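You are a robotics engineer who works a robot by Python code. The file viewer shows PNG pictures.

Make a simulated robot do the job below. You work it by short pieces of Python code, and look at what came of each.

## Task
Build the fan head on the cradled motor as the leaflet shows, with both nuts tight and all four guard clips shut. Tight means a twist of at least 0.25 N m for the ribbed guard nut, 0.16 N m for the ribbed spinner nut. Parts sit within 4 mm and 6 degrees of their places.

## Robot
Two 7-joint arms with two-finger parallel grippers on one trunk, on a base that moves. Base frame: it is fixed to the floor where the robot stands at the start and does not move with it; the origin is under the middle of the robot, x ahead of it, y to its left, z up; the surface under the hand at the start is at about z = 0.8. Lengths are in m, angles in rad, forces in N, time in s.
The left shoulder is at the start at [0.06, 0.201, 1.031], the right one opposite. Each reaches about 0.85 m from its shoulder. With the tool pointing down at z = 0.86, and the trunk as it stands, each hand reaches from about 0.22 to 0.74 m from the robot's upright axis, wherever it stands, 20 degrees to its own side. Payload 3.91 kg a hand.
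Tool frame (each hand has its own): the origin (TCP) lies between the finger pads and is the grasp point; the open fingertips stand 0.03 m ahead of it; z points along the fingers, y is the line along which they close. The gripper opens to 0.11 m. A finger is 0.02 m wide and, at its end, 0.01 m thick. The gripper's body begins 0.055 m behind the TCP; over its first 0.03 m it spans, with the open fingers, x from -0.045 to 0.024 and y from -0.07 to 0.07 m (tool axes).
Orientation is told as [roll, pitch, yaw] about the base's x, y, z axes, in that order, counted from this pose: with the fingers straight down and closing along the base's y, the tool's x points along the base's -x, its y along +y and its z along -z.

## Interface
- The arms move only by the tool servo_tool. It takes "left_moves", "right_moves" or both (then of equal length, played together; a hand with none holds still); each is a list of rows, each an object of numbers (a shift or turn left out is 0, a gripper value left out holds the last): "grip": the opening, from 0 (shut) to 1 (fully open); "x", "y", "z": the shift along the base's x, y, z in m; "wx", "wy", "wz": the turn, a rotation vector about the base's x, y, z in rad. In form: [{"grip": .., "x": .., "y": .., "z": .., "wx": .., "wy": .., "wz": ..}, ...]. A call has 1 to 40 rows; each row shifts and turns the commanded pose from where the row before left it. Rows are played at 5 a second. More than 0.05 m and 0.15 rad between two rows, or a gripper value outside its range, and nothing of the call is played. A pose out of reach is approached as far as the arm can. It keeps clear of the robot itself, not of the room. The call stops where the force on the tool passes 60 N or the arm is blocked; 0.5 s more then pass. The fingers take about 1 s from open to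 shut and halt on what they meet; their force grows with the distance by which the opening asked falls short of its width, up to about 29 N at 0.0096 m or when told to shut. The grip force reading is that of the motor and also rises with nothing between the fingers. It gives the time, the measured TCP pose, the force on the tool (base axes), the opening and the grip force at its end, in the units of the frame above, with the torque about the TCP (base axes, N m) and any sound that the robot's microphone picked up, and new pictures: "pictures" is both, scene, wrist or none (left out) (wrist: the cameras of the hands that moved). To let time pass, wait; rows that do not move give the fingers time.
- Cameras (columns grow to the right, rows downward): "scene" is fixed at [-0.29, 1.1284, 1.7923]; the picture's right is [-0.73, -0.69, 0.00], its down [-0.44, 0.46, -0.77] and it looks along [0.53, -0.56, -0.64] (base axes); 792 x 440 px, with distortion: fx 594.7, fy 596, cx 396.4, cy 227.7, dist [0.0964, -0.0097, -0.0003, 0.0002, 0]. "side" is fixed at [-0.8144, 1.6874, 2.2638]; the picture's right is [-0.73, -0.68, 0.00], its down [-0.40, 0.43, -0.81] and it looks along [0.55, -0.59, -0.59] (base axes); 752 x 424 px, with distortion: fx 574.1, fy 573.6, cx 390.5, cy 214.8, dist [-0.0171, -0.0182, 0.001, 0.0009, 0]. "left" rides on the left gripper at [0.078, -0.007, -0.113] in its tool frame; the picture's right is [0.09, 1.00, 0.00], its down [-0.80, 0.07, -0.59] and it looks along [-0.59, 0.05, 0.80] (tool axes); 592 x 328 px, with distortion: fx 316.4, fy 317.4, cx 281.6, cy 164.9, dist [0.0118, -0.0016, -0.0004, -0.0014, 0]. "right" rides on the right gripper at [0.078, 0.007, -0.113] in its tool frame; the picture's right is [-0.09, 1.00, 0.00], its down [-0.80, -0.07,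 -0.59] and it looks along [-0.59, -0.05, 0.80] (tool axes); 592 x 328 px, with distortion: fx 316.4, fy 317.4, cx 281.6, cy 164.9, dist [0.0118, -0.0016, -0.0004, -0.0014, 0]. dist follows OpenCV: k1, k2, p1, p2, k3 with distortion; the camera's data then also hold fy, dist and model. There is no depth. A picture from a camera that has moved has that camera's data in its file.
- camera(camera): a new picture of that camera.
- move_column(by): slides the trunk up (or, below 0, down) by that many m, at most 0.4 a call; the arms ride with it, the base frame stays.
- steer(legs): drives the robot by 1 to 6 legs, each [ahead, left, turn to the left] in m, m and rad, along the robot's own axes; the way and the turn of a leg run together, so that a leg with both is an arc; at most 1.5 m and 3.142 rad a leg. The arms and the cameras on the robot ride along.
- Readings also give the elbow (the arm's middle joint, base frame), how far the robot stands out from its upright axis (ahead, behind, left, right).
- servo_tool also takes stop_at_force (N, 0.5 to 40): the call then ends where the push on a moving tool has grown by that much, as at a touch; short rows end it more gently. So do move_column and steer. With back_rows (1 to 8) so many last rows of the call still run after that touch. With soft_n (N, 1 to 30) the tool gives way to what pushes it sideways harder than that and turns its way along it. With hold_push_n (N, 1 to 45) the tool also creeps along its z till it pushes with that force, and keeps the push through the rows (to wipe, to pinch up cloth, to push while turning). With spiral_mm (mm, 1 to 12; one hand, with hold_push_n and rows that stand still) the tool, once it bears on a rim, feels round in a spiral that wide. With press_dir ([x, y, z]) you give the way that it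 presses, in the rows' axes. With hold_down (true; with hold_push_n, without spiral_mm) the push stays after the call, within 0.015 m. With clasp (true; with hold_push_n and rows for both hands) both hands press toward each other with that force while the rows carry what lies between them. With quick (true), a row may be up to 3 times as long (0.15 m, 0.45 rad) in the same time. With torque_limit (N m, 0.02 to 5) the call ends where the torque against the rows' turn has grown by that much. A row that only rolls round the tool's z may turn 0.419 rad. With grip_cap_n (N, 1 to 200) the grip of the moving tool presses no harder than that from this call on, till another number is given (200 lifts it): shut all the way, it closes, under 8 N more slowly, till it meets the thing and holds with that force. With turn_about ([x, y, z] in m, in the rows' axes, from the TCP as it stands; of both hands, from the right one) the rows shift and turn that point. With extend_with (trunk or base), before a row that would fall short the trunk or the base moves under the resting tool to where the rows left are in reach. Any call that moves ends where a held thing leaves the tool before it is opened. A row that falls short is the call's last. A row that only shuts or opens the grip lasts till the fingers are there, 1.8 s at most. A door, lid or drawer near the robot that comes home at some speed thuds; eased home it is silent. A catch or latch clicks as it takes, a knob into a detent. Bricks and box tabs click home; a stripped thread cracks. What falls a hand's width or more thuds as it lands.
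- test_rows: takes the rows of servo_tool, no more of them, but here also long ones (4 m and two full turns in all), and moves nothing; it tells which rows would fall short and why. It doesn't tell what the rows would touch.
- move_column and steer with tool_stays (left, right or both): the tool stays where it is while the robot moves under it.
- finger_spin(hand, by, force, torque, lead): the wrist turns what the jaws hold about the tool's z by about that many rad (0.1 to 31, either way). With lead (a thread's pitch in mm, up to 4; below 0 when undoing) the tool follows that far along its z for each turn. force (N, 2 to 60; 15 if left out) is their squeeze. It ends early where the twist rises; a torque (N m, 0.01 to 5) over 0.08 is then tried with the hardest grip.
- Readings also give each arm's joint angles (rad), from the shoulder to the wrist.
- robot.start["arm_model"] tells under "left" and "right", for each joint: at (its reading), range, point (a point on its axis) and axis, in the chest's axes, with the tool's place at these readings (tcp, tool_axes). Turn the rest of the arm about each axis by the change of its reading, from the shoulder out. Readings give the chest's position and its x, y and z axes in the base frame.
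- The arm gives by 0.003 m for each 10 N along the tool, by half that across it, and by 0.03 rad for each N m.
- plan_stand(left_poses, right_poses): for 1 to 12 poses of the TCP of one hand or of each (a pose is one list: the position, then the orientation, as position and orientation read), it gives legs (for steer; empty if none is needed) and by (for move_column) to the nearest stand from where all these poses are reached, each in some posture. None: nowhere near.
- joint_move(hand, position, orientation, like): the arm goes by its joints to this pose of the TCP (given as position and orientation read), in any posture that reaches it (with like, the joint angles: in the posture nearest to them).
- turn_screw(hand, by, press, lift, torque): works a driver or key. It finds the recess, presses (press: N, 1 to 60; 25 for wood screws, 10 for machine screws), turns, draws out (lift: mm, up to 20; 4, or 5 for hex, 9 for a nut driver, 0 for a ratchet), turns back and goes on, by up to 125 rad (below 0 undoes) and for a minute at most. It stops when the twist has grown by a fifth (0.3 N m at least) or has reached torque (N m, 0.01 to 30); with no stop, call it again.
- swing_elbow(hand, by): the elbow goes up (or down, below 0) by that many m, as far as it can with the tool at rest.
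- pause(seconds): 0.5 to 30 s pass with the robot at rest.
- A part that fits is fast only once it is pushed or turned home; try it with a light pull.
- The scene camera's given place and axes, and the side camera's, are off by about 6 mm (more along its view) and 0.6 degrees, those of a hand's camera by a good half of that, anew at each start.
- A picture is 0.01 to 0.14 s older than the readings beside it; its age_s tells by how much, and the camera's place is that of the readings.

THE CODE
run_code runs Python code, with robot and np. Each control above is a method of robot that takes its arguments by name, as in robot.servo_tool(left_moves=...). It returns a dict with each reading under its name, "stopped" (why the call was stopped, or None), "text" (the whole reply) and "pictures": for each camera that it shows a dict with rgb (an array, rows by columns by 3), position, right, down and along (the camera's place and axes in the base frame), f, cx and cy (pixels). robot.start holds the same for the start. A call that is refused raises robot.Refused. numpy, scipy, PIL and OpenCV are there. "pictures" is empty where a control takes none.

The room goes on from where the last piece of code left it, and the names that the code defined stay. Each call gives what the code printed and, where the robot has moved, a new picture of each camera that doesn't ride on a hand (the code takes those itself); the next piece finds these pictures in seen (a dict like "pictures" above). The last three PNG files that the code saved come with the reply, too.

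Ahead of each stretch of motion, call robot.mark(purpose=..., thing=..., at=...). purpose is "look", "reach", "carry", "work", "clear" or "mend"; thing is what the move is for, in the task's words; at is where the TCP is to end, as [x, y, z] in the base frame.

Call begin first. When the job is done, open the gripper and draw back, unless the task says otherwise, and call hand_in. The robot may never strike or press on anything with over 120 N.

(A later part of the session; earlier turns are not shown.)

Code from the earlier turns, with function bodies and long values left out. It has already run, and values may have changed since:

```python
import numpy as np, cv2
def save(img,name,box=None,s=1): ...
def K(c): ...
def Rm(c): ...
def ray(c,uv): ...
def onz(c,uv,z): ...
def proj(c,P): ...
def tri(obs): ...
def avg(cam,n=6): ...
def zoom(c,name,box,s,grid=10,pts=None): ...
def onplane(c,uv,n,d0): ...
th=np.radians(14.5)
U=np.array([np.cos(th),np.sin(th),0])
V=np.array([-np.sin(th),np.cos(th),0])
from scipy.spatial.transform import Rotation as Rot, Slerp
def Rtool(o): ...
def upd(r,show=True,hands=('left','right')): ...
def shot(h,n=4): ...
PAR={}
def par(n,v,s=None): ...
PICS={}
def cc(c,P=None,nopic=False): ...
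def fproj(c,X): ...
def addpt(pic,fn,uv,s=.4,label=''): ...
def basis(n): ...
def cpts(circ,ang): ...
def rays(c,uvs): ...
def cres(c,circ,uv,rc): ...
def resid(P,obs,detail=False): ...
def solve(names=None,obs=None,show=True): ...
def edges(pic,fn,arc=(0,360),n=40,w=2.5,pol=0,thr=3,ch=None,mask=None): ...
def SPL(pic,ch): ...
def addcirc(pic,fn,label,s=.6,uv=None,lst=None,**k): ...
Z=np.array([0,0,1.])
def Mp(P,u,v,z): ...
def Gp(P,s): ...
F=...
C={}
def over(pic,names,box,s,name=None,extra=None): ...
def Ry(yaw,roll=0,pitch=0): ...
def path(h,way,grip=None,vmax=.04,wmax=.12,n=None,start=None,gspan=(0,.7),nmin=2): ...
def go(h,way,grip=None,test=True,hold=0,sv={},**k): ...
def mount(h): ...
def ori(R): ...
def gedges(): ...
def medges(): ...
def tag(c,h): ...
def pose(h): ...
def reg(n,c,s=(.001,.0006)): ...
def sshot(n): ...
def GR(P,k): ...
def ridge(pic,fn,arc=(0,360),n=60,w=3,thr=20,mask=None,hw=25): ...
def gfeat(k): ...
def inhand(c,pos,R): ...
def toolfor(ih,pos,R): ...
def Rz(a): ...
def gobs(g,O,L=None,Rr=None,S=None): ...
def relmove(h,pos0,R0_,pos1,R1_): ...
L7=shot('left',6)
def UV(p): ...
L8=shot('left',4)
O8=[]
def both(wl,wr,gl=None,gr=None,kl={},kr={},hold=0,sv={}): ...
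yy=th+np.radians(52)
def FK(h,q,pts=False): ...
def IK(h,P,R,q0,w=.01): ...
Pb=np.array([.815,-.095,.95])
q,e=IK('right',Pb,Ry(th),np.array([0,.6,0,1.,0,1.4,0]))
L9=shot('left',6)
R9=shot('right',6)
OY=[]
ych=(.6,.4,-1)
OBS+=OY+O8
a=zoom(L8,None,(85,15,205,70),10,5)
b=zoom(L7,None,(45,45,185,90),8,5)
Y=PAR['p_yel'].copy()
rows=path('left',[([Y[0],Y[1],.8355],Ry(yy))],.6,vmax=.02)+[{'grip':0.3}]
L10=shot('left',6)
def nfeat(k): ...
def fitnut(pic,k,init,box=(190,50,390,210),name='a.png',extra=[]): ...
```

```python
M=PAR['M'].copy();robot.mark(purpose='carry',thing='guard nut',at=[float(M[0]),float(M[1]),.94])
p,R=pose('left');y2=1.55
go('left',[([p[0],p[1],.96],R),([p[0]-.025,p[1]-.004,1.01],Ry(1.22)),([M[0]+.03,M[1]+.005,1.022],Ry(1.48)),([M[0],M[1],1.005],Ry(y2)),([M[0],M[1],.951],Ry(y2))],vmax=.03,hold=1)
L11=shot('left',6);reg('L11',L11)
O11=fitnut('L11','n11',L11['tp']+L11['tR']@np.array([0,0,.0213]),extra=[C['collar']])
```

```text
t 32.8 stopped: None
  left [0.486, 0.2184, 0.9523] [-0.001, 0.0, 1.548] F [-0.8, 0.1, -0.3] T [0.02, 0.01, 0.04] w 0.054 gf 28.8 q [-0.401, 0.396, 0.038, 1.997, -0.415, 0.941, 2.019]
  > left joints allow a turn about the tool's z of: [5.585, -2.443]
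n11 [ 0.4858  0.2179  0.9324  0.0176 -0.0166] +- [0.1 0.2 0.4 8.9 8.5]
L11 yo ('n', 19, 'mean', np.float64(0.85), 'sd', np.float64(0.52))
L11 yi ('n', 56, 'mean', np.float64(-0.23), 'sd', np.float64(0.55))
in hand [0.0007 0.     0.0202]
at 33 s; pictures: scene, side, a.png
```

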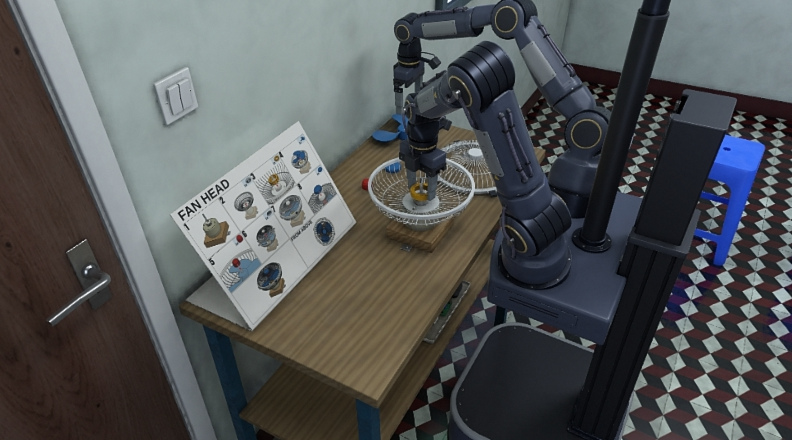

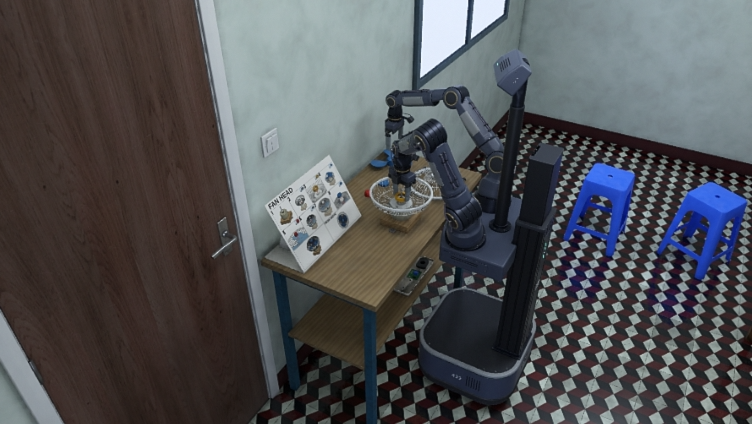

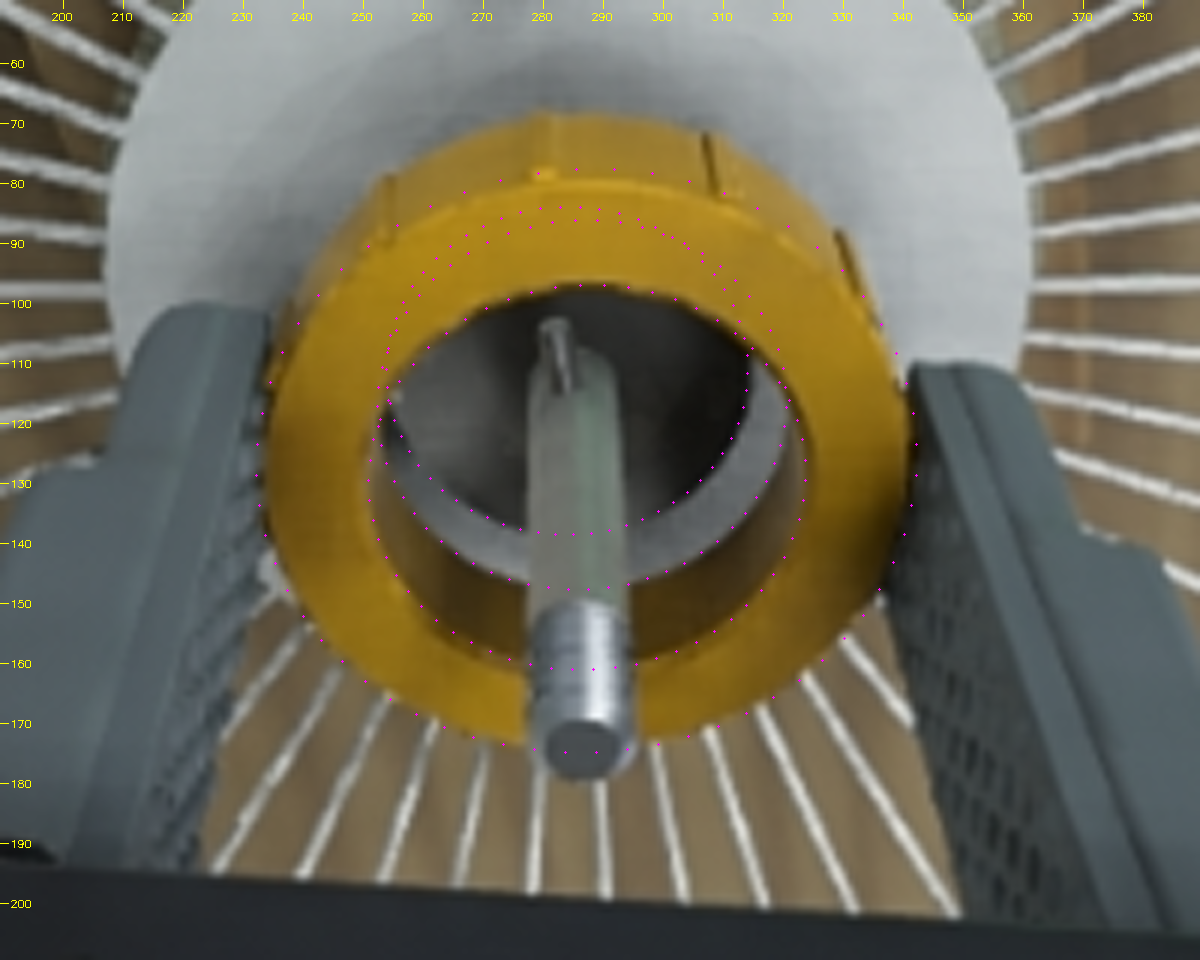

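```python
g8=gfeat('g8');Ot=[]
Ot.append(('pt','L11',F['tip'],np.array([286.5,174.3]),.5,'tip'))
addcirc('L11',C['collar'],'collar',pol=1,arc=(15,70),n=10,thr=10,w=2.5,lst=Ot,s=.5);addcirc('L11',C['collar'],'collar2',pol=1,arc=(110,165),n=10,thr=10,w=2.5,lst=Ot,s=.5)
addcirc('L11',g8['plate'],'plate',pol=-1,arc=(175,360),n=40,thr=25,w=2.5,lst=Ot,s=1)
addcirc('L11',g8['ring'],'ring',uv=ridge('L11',g8['ring'],thr=10,w=3,n=90,mask=lambda p:p[1]>120 and 150<p[0]<420 or p[1]>180),s=.4,lst=Ot)
OBS+=Ot;solve(show=False);resid(PAR,Ot,True)
def truepose(c):
    a=cc(c);b=cc(c,nopic=True);D=a['R'].T@b['R'];return a['position']+D@(c['tp']-b['position']),D@c['tR']
tp,tR=truepose(L11);print(tp.round(4),ori(tR).round(4),PAR['M'].round(4),PAR['mz'].round(4),PAR['g8'].round(4),PAR['cam_left'].round(4))
O10=fitnut('L10','n10',Y,name=None)
```

```text
L11 tip [-0.3 -0.9]
L11 collar ('n', 5, 'mean', np.float64(-0.25), 'sd', np.float64(1.05))
L11 collar2 ('n', 8, 'mean', np.float64(0.08), 'sd', np.float64(0.04))
L11 plate ('n', 17, 'mean', np.float64(0.05), 'sd', np.float64(1.26))
L11 ring ('n', 26, 'mean', np.float64(-0.0), 'sd', np.float64(0.21))
[0.4861 0.2181 0.9528] [-2.0000e-03 -5.0000e-04  1.5482e+00] [0.4871 0.2186] [0.8903 0.9113 0.9656 0.9001 0.8319] [ 4.8720e-01  2.1910e-01  8.9540e-01 -5.0000e-04  2.2000e-03  1.8218e+00] [ 0.0005  0.0021  0.0048 -0.0032  0.0002 -0.0062]
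n10 [ 0.6931  0.2496  0.8125  0.017  -0.0057] +- [0.1 0.2 0.4 8.3 8.5]
L10 yo ('n', 17, 'mean', np.float64(0.11), 'sd', np.float64(0.49))
L10 yi ('n', 59, 'mean', np.float64(-0.11), 'sd', np.float64(0.64))
in hand [ 0.0002 -0.0001  0.021 ]
at 33 s; pictures: none, as the robot has not moved
```

```python
d=PAR['M']-tp[:2]
rows=[dict(x=float(d[0]),y=float(d[1]),z=-.003)]+[dict(z=-.003)]*6
upd(robot.servo_tool(left_moves=rows,stop_at_force=4),hands=('left',))
L12=shot('left',4);reg('L12',L12);print(L12['tp'])
over('L12',[C['collar']],(190,50,390,210),6,'a.png');
```

```text
t 34.6 stopped: stopped in row 6 (left hand): the force on the tool changed by as much as was asked; the commanded pose now lies on the row's line, as far along as the tool got
  left [0.4868, 0.2189, 0.9385] [0.003, -0.001, 1.554] F [-3.4, 0.5, -0.6] T [-0.01, 0.0, -0.03] w 0.054 gf 28.7 q [-0.396, 0.428, 0.026, 2.007, -0.426, 0.902, 2.028]
  > left joints allow a turn about the tool's z of: [5.585, -2.443]
  > stopped in row 6 (left hand): the force on the tool changed by as much as was asked; the commanded pose now lies on the row's line, as far along as the tool got
[0.4873443  0.21917297 0.93909928]
at 35 s; pictures: scene, side, a.png
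```

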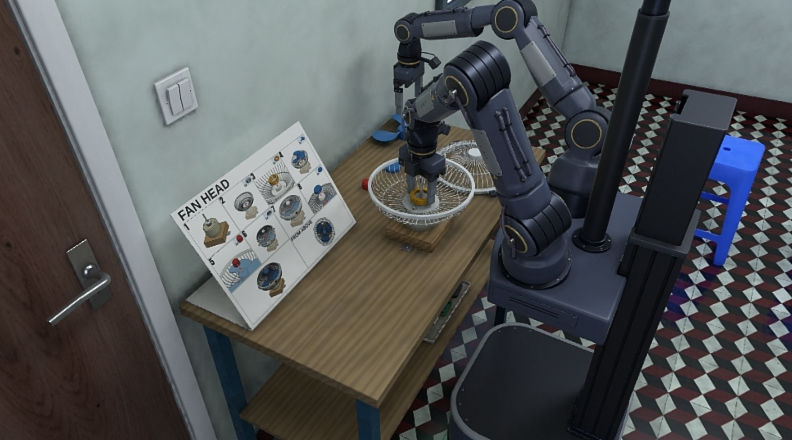

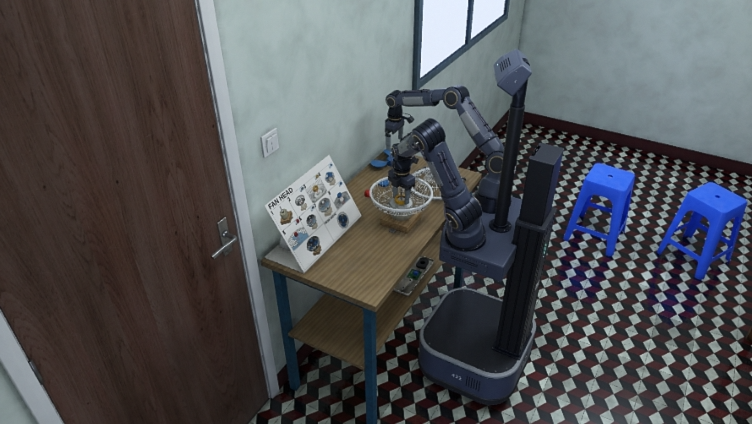

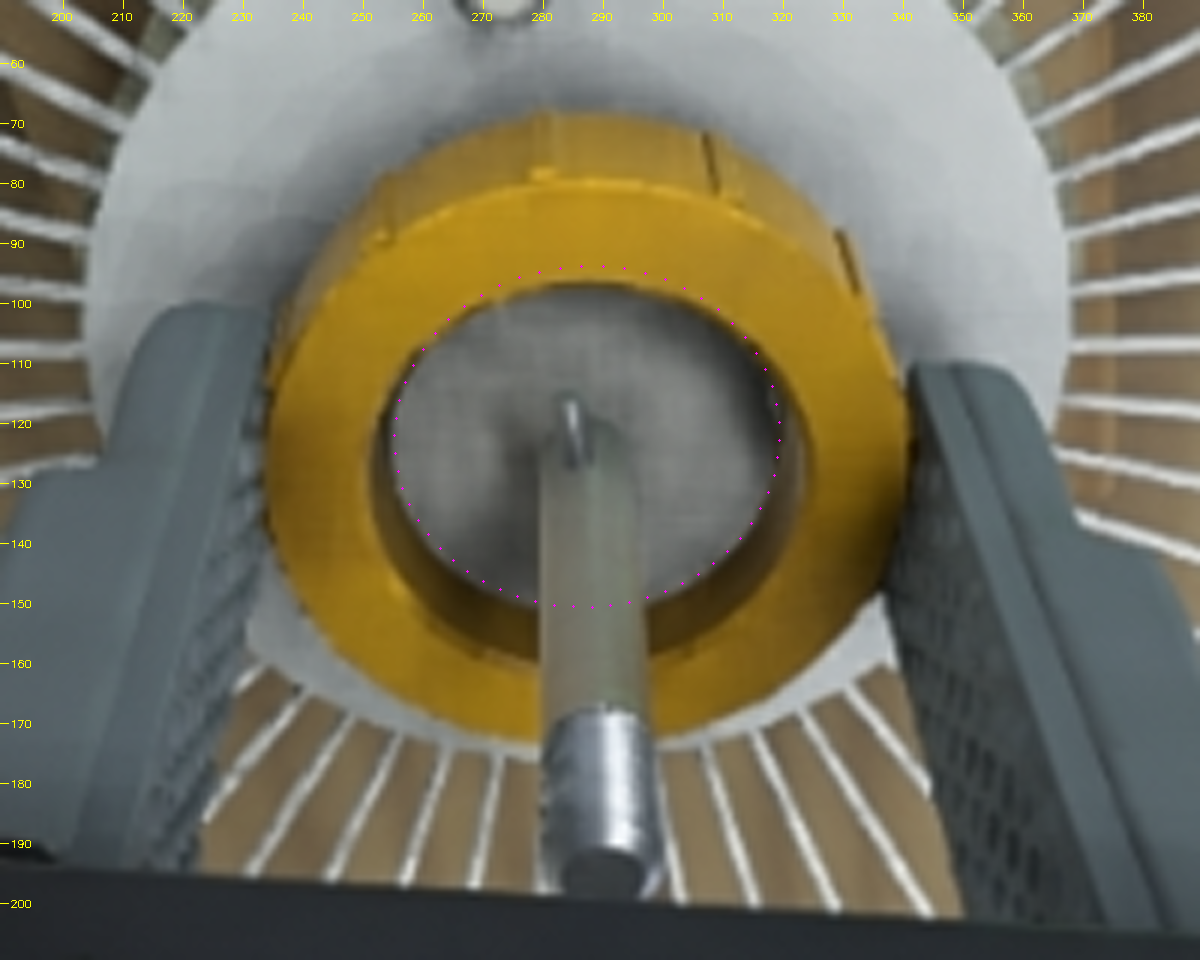

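```python
robot.mark(purpose='work',thing='guard nut',at=[float(M[0]),float(M[1]),.931])
rows=[dict(x=-.0004,wz=-.1)]+[dict(wz=-.2)]+[dict(wz=-.3)]*9+[dict(wz=-.14)]
print(robot.test_rows(left_moves=rows)['text'])
upd(robot.servo_tool(left_moves=rows,hold_push_n=3,torque_limit=.18),hands=('left',))
L13=shot('left',4);reg('L13',L13);print(L13['tp'])
over('L13',[C['collar']],(190,50,390,210),6,'a.png');
```

```text
every row is in reach
t 37.4 stopped: None
  left [0.4853, 0.2188, 0.9366] [-0.001, 0.002, -1.588] F [-4.3, -4.3, 2.1] T [0.01, -0.09, 0.07] w 0.054 gf 29.1 q [0.066, 0.501, 0.602, 2.011, -0.702, 1.021, -0.862]
  > left joints allow a turn about the tool's z of: [2.443, -5.585]
[0.48604541 0.2183882  0.93703761]
at 37 s; pictures: scene, side, a.png
```

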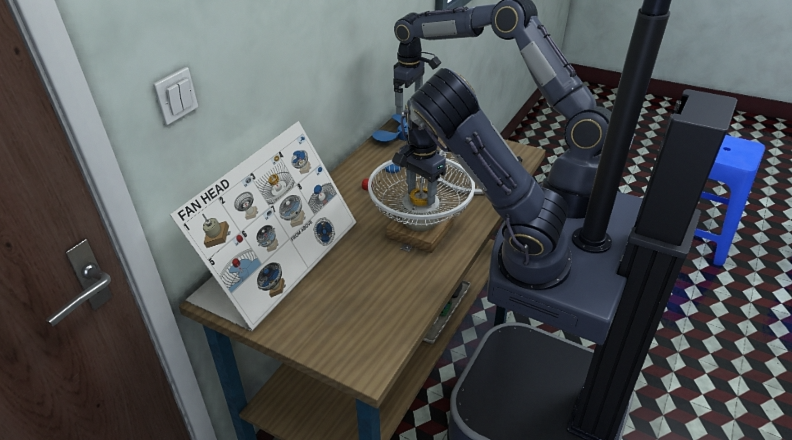

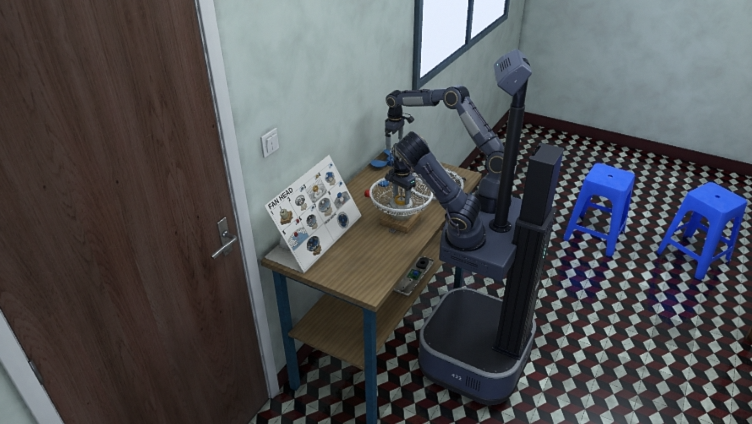

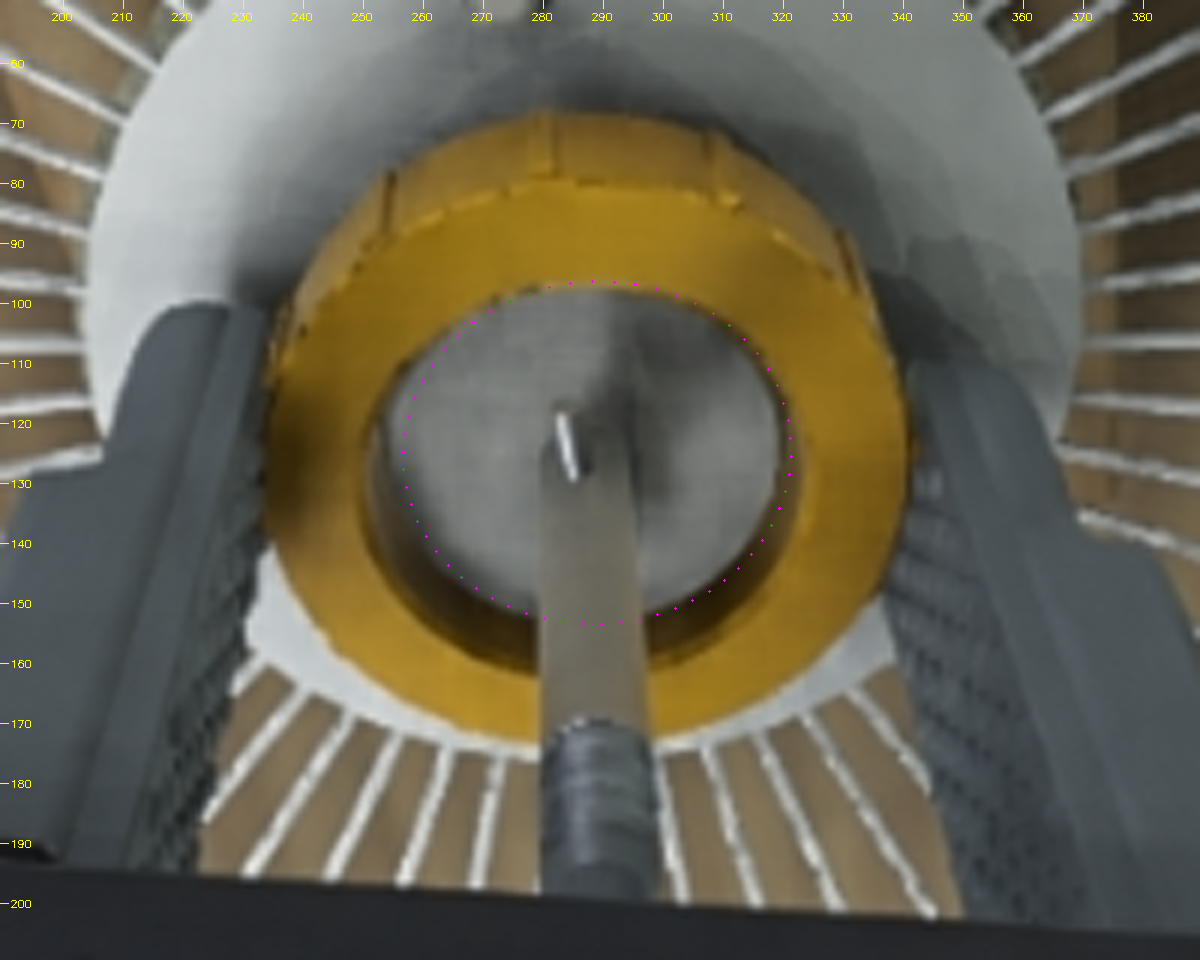

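```python
rows=[dict(grip=.58),dict(wz=.15,z=.002,x=-.0003,y=-.0004)]+[dict(wz=.38)]*5+[dict(wz=.15)]
upd(robot.servo_tool(left_moves=rows),hands=('left',))
L14=shot('left',3);reg('L14',L14);print(L14['tp'])
upd(robot.finger_spin(hand='left',by=9.4,force=12,torque=.33,lead=3),hands=('left',))
L15=shot('left',4);reg('L15',L15);print(L15['tp'])
O14=fitnut('L14','n14',[*M,.9163],extra=[C['collar']],name='a.png')
O15=fitnut('L15','n15',[*M,.912],extra=[C['collar']],name='b.png')
```

```text
t 39.7 stopped: None
  left [0.487, 0.2183, 0.937] [0.003, 0.003, 0.616] F [-0.3, -0.2, -0.3] T [0.01, 0.0, -0.01] w 0.064 gf 0.0 q [-0.311, 0.435, 0.133, 2.005, -0.476, 0.918, 1.141]
  > left joints allow a turn about the tool's z of: [4.712, -3.316]
[0.48729087 0.21893087 0.93784827]
t 68.9 stopped: None
  left [0.4871, 0.2183, 0.9341] [-0.004, -0.002, -2.509] F [0.0, -0.6, 0.0] T [0.04, 0.02, -0.01] w 0.069 gf 0.0 q [0.044, 0.501, 0.567, 2.012, -0.689, 1.007, -1.798]
  > fingers rolled: 9.407
  > strokes: 4
[0.48754599 0.21849907 0.93385317]
n14 [ 0.4861  0.2192  0.9164  0.0037 -0.0151] +- [0.1 0.1 0.3 7.9 7.8]
L14 yo ('n', 37, 'mean', np.float64(0.44), 'sd', np.float64(0.46))
L14 yi ('n', 53, 'mean', np.float64(-0.21), 'sd', np.float64(0.38))
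in hand [0.0008 0.0009 0.0215]
n15 [0.4873 0.218  0.911  0.0043 0.0052] +- [0.1 0.1 0.3 7.6 7.6]
L15 yo ('n', 35, 'mean', np.float64(-0.14), 'sd', np.float64(0.49))
L15 yi ('n', 55, 'mean', np.float64(0.08), 'sd', np.float64(0.42))
in hand [-0.0004  0.0003  0.0228]
at 69 s; pictures: scene, side, a.png, b.png
```

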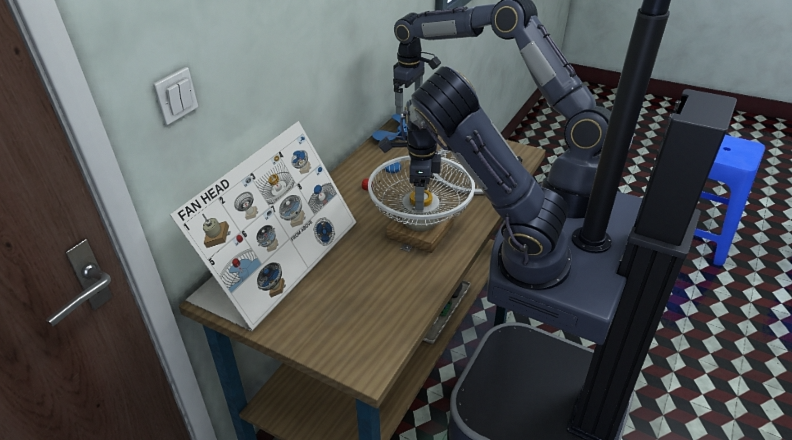

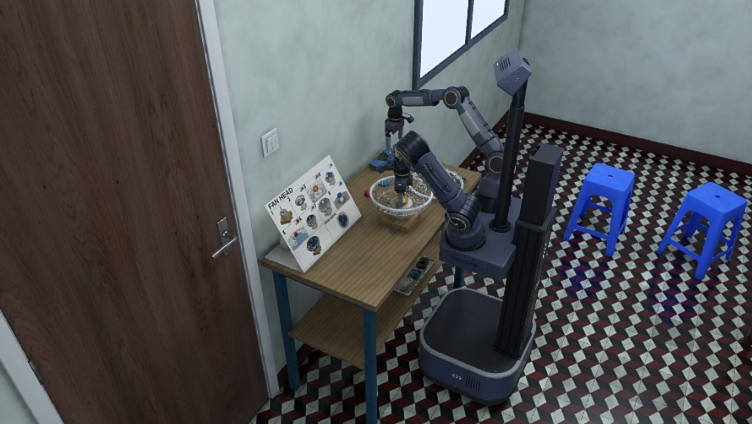

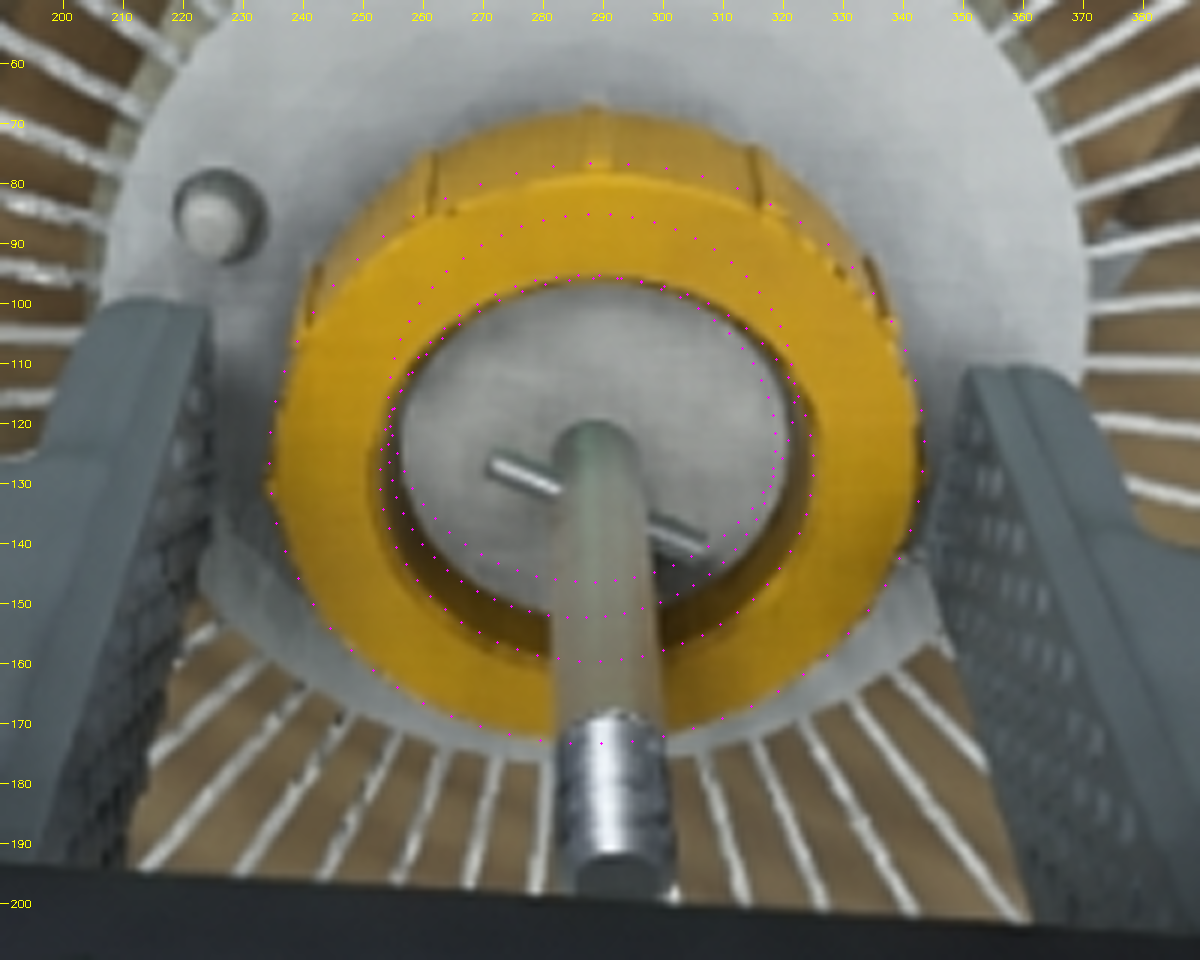

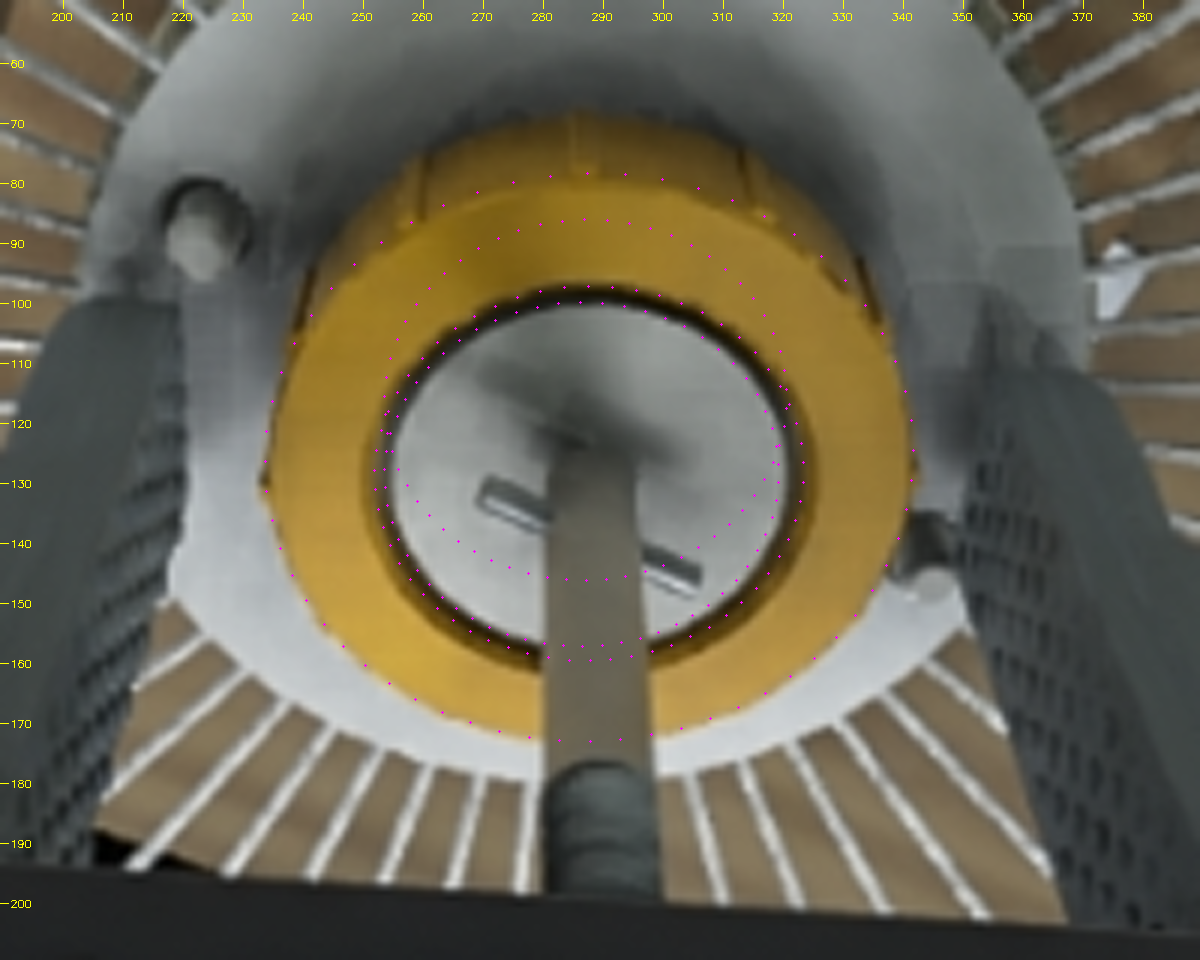

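```python
r=upd(robot.finger_spin(hand='left',by=10,force=12,torque=.35,lead=1.2),hands=('left',))
print([k for k in r if k not in robot.start])
L16=shot('left',4);reg('L16',L16);print(L16['tp'])
O16=fitnut('L16','n16',[*M,.9087],extra=[C['collar']],name='b.png')
```

```text
t 112.7 stopped: the twist at the wrist rose to the torque asked for
  left [0.4869, 0.2183, 0.9318] [-0.006, -0.008, -1.655] F [0.0, 0.1, -0.3] T [0.01, 0.0, 0.02] w 0.1026 gf 0.0 q [-0.122, 0.463, 0.347, 2.011, -0.578, 0.944, -1.045]
  > fingers rolled: 3.176
  > strokes: 4
  > stopped: the twist at the wrist rose to the torque asked for
['left_mean force', 'right_mean force', 'fingers rolled', 'strokes']
[0.48731192 0.21917452 0.93268076]
n16 [ 0.4864  0.2191  0.9111 -0.0011  0.0141] +- [0.  0.2 0.4 7.8 7.4]
L16 yo ('n', 35, 'mean', np.float64(0.65), 'sd', np.float64(0.43))
L16 yi ('n', 56, 'mean', np.float64(-0.31), 'sd', np.float64(0.57))
in hand [-0.     -0.0008  0.0216]
at 113 s; pictures: scene, side, b.png
```

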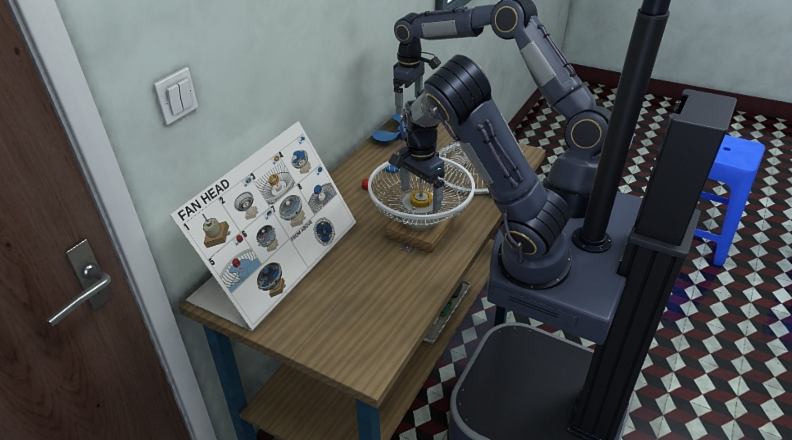

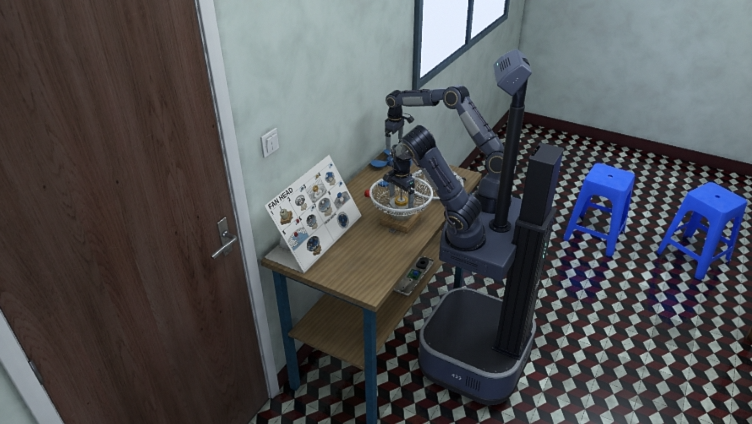

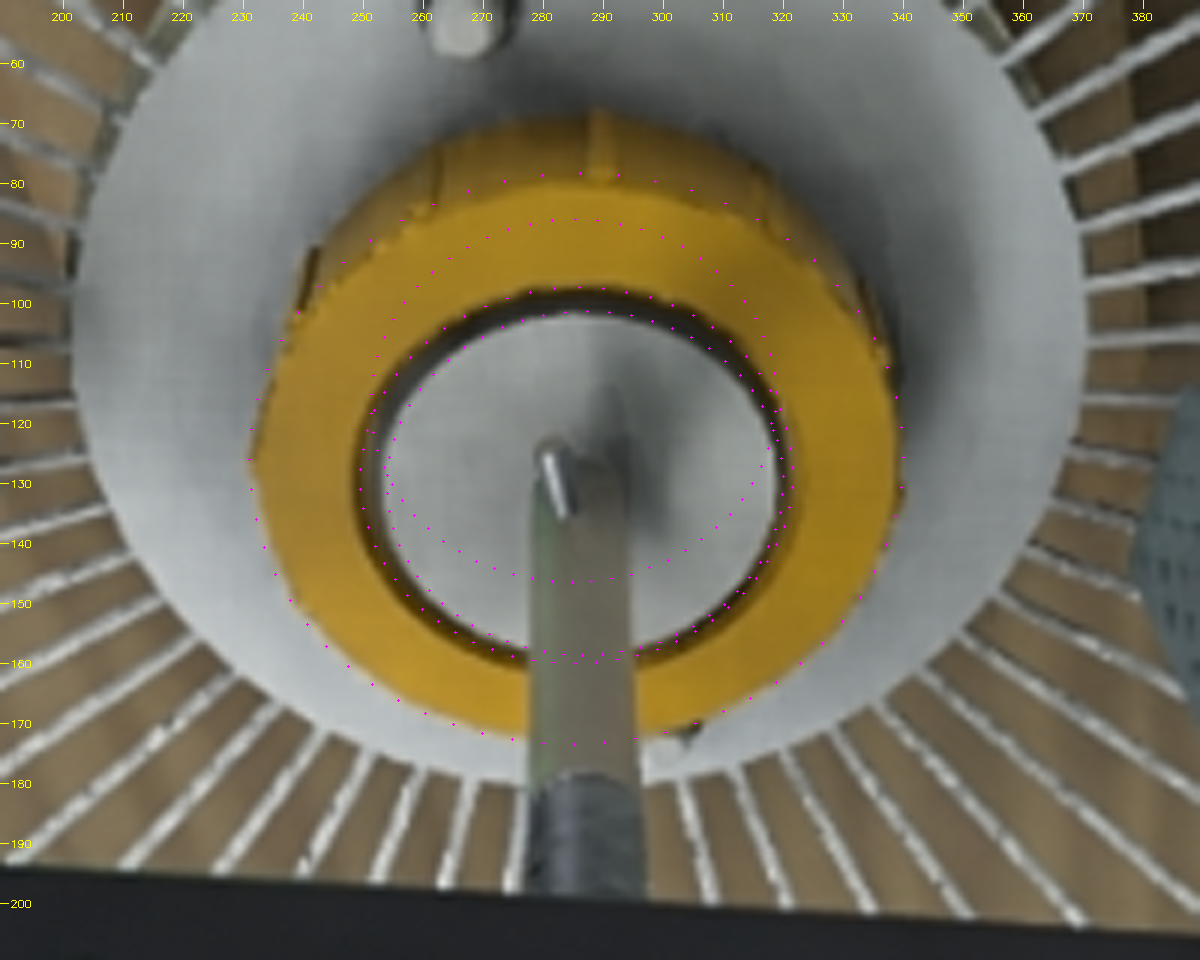

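```python
r=upd(robot.servo_tool(left_moves=[dict(grip=.3),dict(x=0.),dict(x=0.),dict(x=0.)]),hands=('left',));print(r['left_mean force'])
La=shot('left',3)
r=upd(robot.servo_tool(left_moves=[dict(wz=-.003)]*20+[dict(x=0.)]*2,torque_limit=.34),hands=('left',));print(r.get('left_mean force'))
Lb=shot('left',3);print(ori(La['tR']),ori(Lb['tR']))
save(np.vstack([zoom(La,None,(200,40,380,140),6),zoom(Lb,None,(200,40,380,140),6)]),'a.png')
```

```text
t 114.5 stopped: None
  left [0.4865, 0.2185, 0.9318] [-0.011, -0.009, -1.656] F [-1.8, 0.1, 1.3] T [-0.03, 0.37, -0.11] w 0.0536 gf 29.2 q [-0.122, 0.464, 0.347, 2.007, -0.574, 0.948, -1.047]
  > left joints allow a turn about the tool's z of: [2.443, -5.585]
[-1.32, 0.1, 0.01]
t 117.1 stopped: stopped in row 7 (left hand): the torque grew by the amount asked; the commanded pose is now the measured one
  left [0.4865, 0.2184, 0.9319] [-0.01, -0.008, -1.656] F [-1.7, 2.6, 0.9] T [0.07, -0.11, 0.09] w 0.0536 gf 29.0 q [-0.126, 0.464, 0.347, 2.009, -0.578, 0.948, -1.045]
  > left joints allow a turn about the tool's z of: [2.443, -5.585]
  > stopped in row 7 (left hand): the torque grew by the amount asked; the commanded pose is now the measured one
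None
[-0.01020632 -0.00917988 -1.65536484] [-0.00921015 -0.00808861 -1.65710676]
at 117 s; pictures: scene, side, a.png
```

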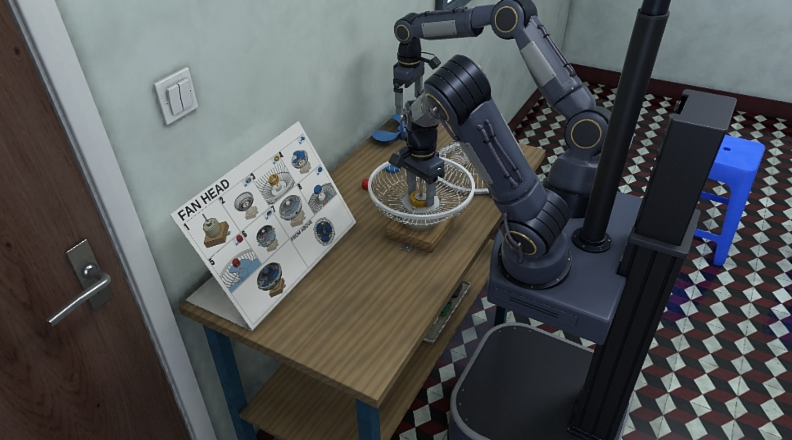

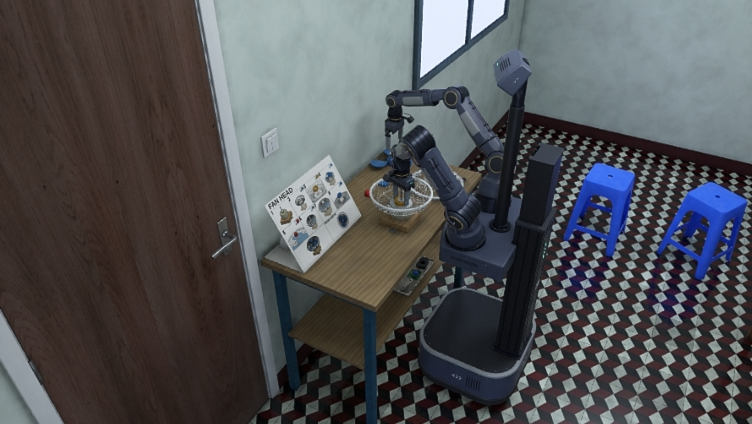

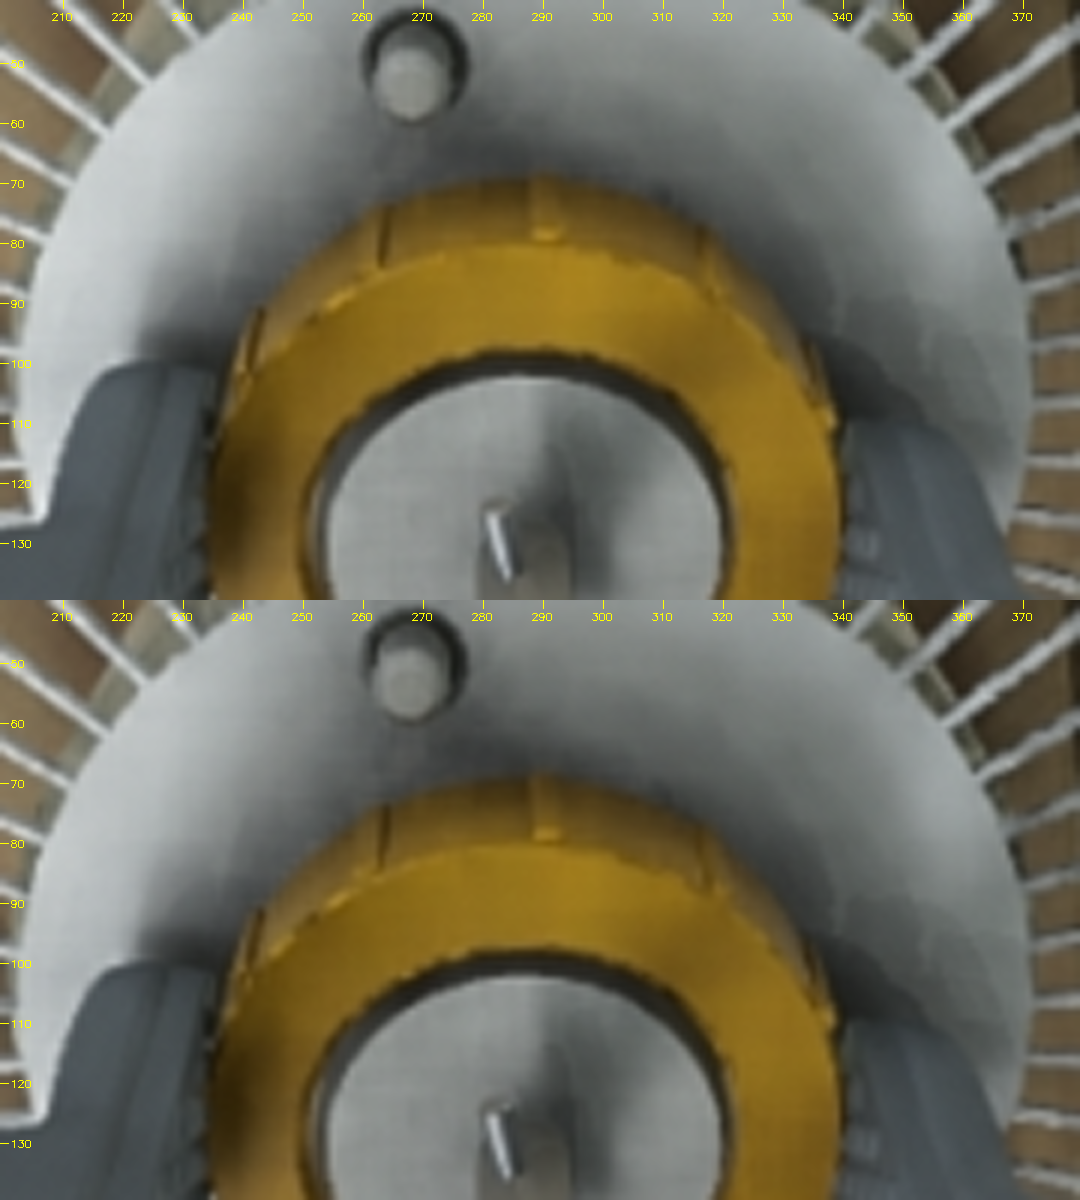

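```python
r=upd(robot.servo_tool(left_moves=[dict(wz=-.003)]*4+[dict(x=0.)]*2),hands=('left',));print(r.get('left_mean force'))
Lb=shot('left',3);print(ori(Lb['tR']))
save(np.vstack([zoom(La,None,(200,40,380,140),6),zoom(Lb,None,(200,40,380,140),6)]),'a.png')
```

```text
t 118.4 stopped: None
  left [0.4865, 0.2184, 0.9318] [-0.01, -0.008, -1.658] F [0.3, 1.2, -0.1] T [0.01, -0.43, 0.31] w 0.0536 gf 29.4 q [-0.124, 0.463, 0.347, 2.011, -0.578, 0.948, -1.047]
  > left joints allow a turn about the tool's z of: [2.443, -5.585]
[0.43, -0.41, -0.12]
[-0.00955762 -0.00801499 -1.65840951]
at 118 s; pictures: scene, side, a.png
```

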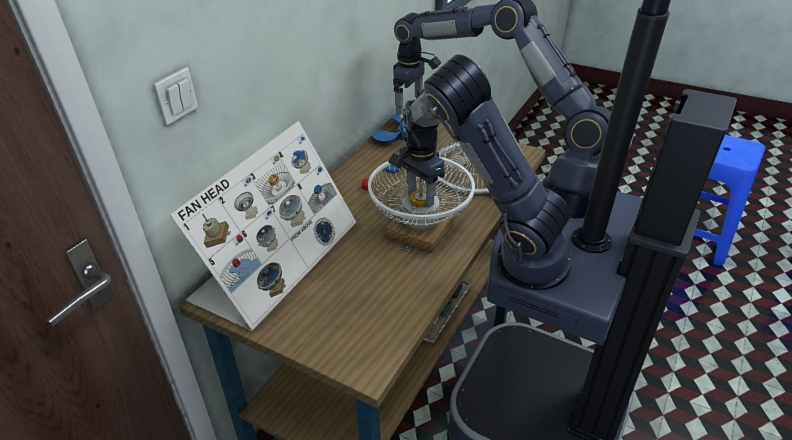

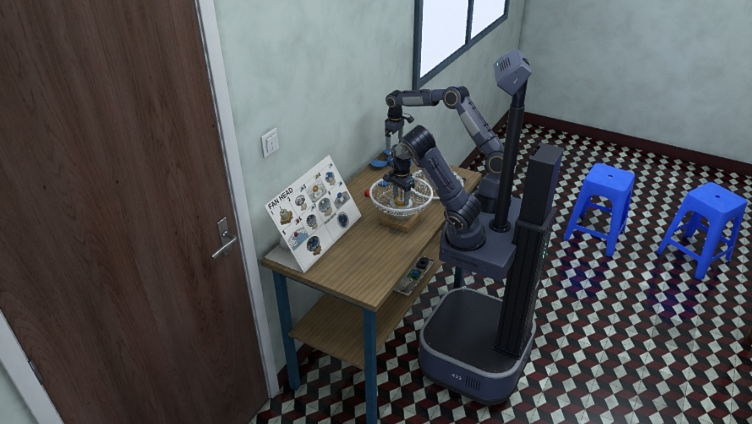

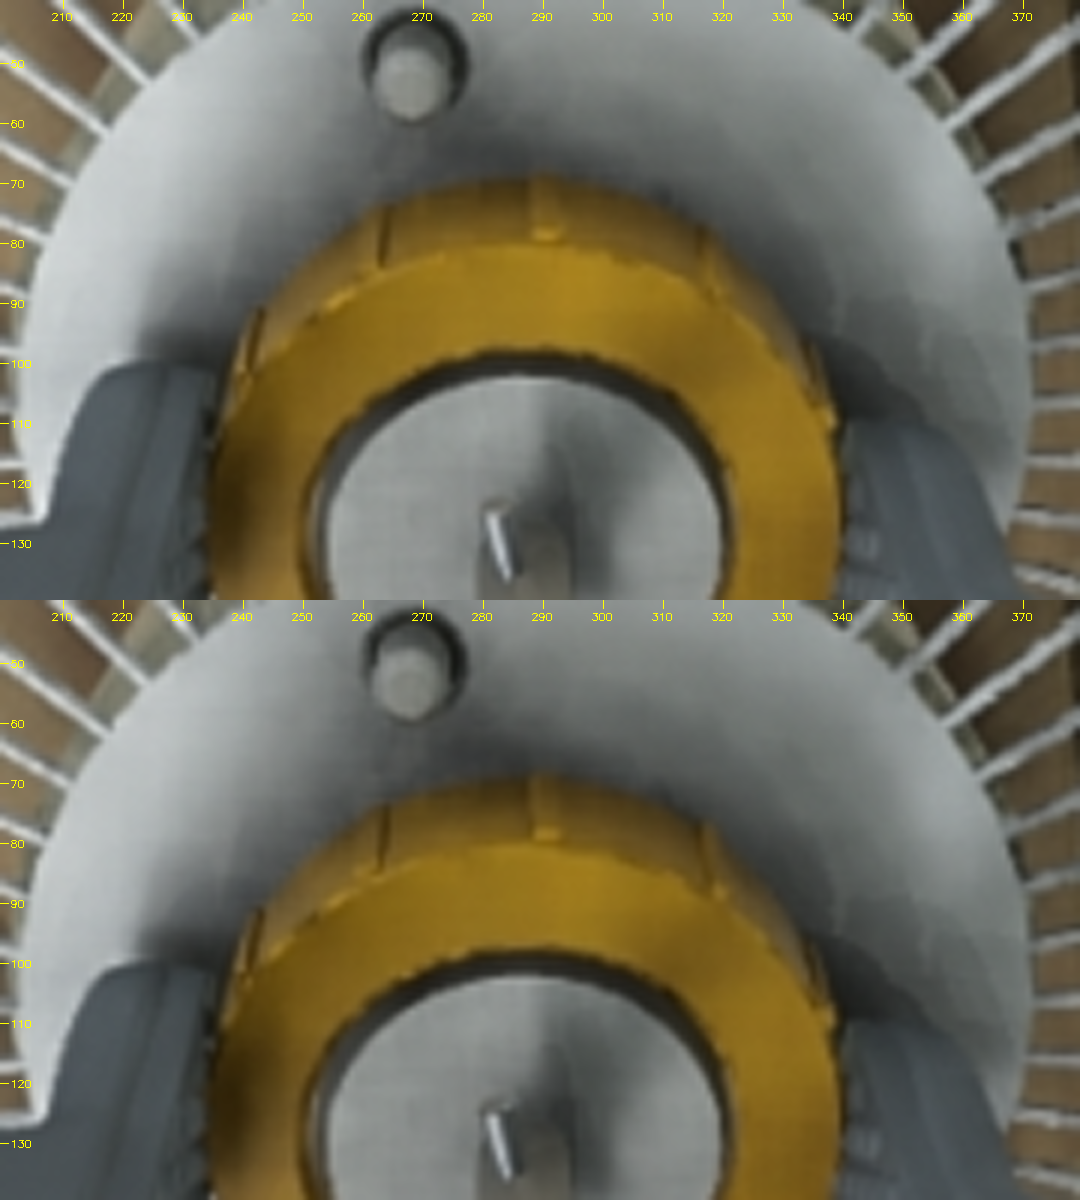

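```python
M3=np.array([*PAR['M'],0]);Pw=M3+.20*V-.02*U+[0,0,1.10]
robot.mark(purpose='clear',thing='guard nut',at=Pw.tolist())
p,R=pose('left')
rows=[dict(grip=.62)]+path('left',[(p+[0,0,.085],Ry(-1.5)),(M3+.06*V+[0,0,1.07],Ry(-.9)),(Pw,Ry(th))],vmax=.035,wmax=.125)
print(len(rows),robot.test_rows(left_moves=rows)['text'])
upd(robot.servo_tool(left_moves=rows))
L17=shot('left',6);reg('L17',L17);R17=shot('right',10);reg('R17',R17);S17=sshot('S17')
zoom(L17,'a.png',(0,0,200,140),6)
im=zoom(R17,None,(215,35,330,135),10,5);im=np.clip((im.astype(float)-10)*1.7,0,255).astype(np.uint8);save(im,'b.png')
zoom(S17,'c.png',(362,102,472,232),9,5);
```

```text
19 every row is in reach
t 123.4 stopped: None
  left [0.4179, 0.4078, 1.0993] [0.001, 0.005, 0.238] F [-0.3, -0.1, -0.6] T [-0.05, 0.0, 0.0] w 0.0689 gf 0.1 q [0.045, -0.047, 0.066, 1.773, -0.351, 1.435, 0.066]
  right [0.8147, -0.0953, 0.9503] [-0.003, 0.002, 0.256] F [0.1, -0.2, -0.2] T [0.02, 0.0, 0.01] w 0.1099 gf 0.1 q [0.002, 0.857, -0.154, 0.958, -0.243, 1.304, -0.051]
  > left joints allow a turn about the tool's z of: [2.967, -2.793]
at 123 s; pictures: scene, side, a.png, b.png, c.png
```

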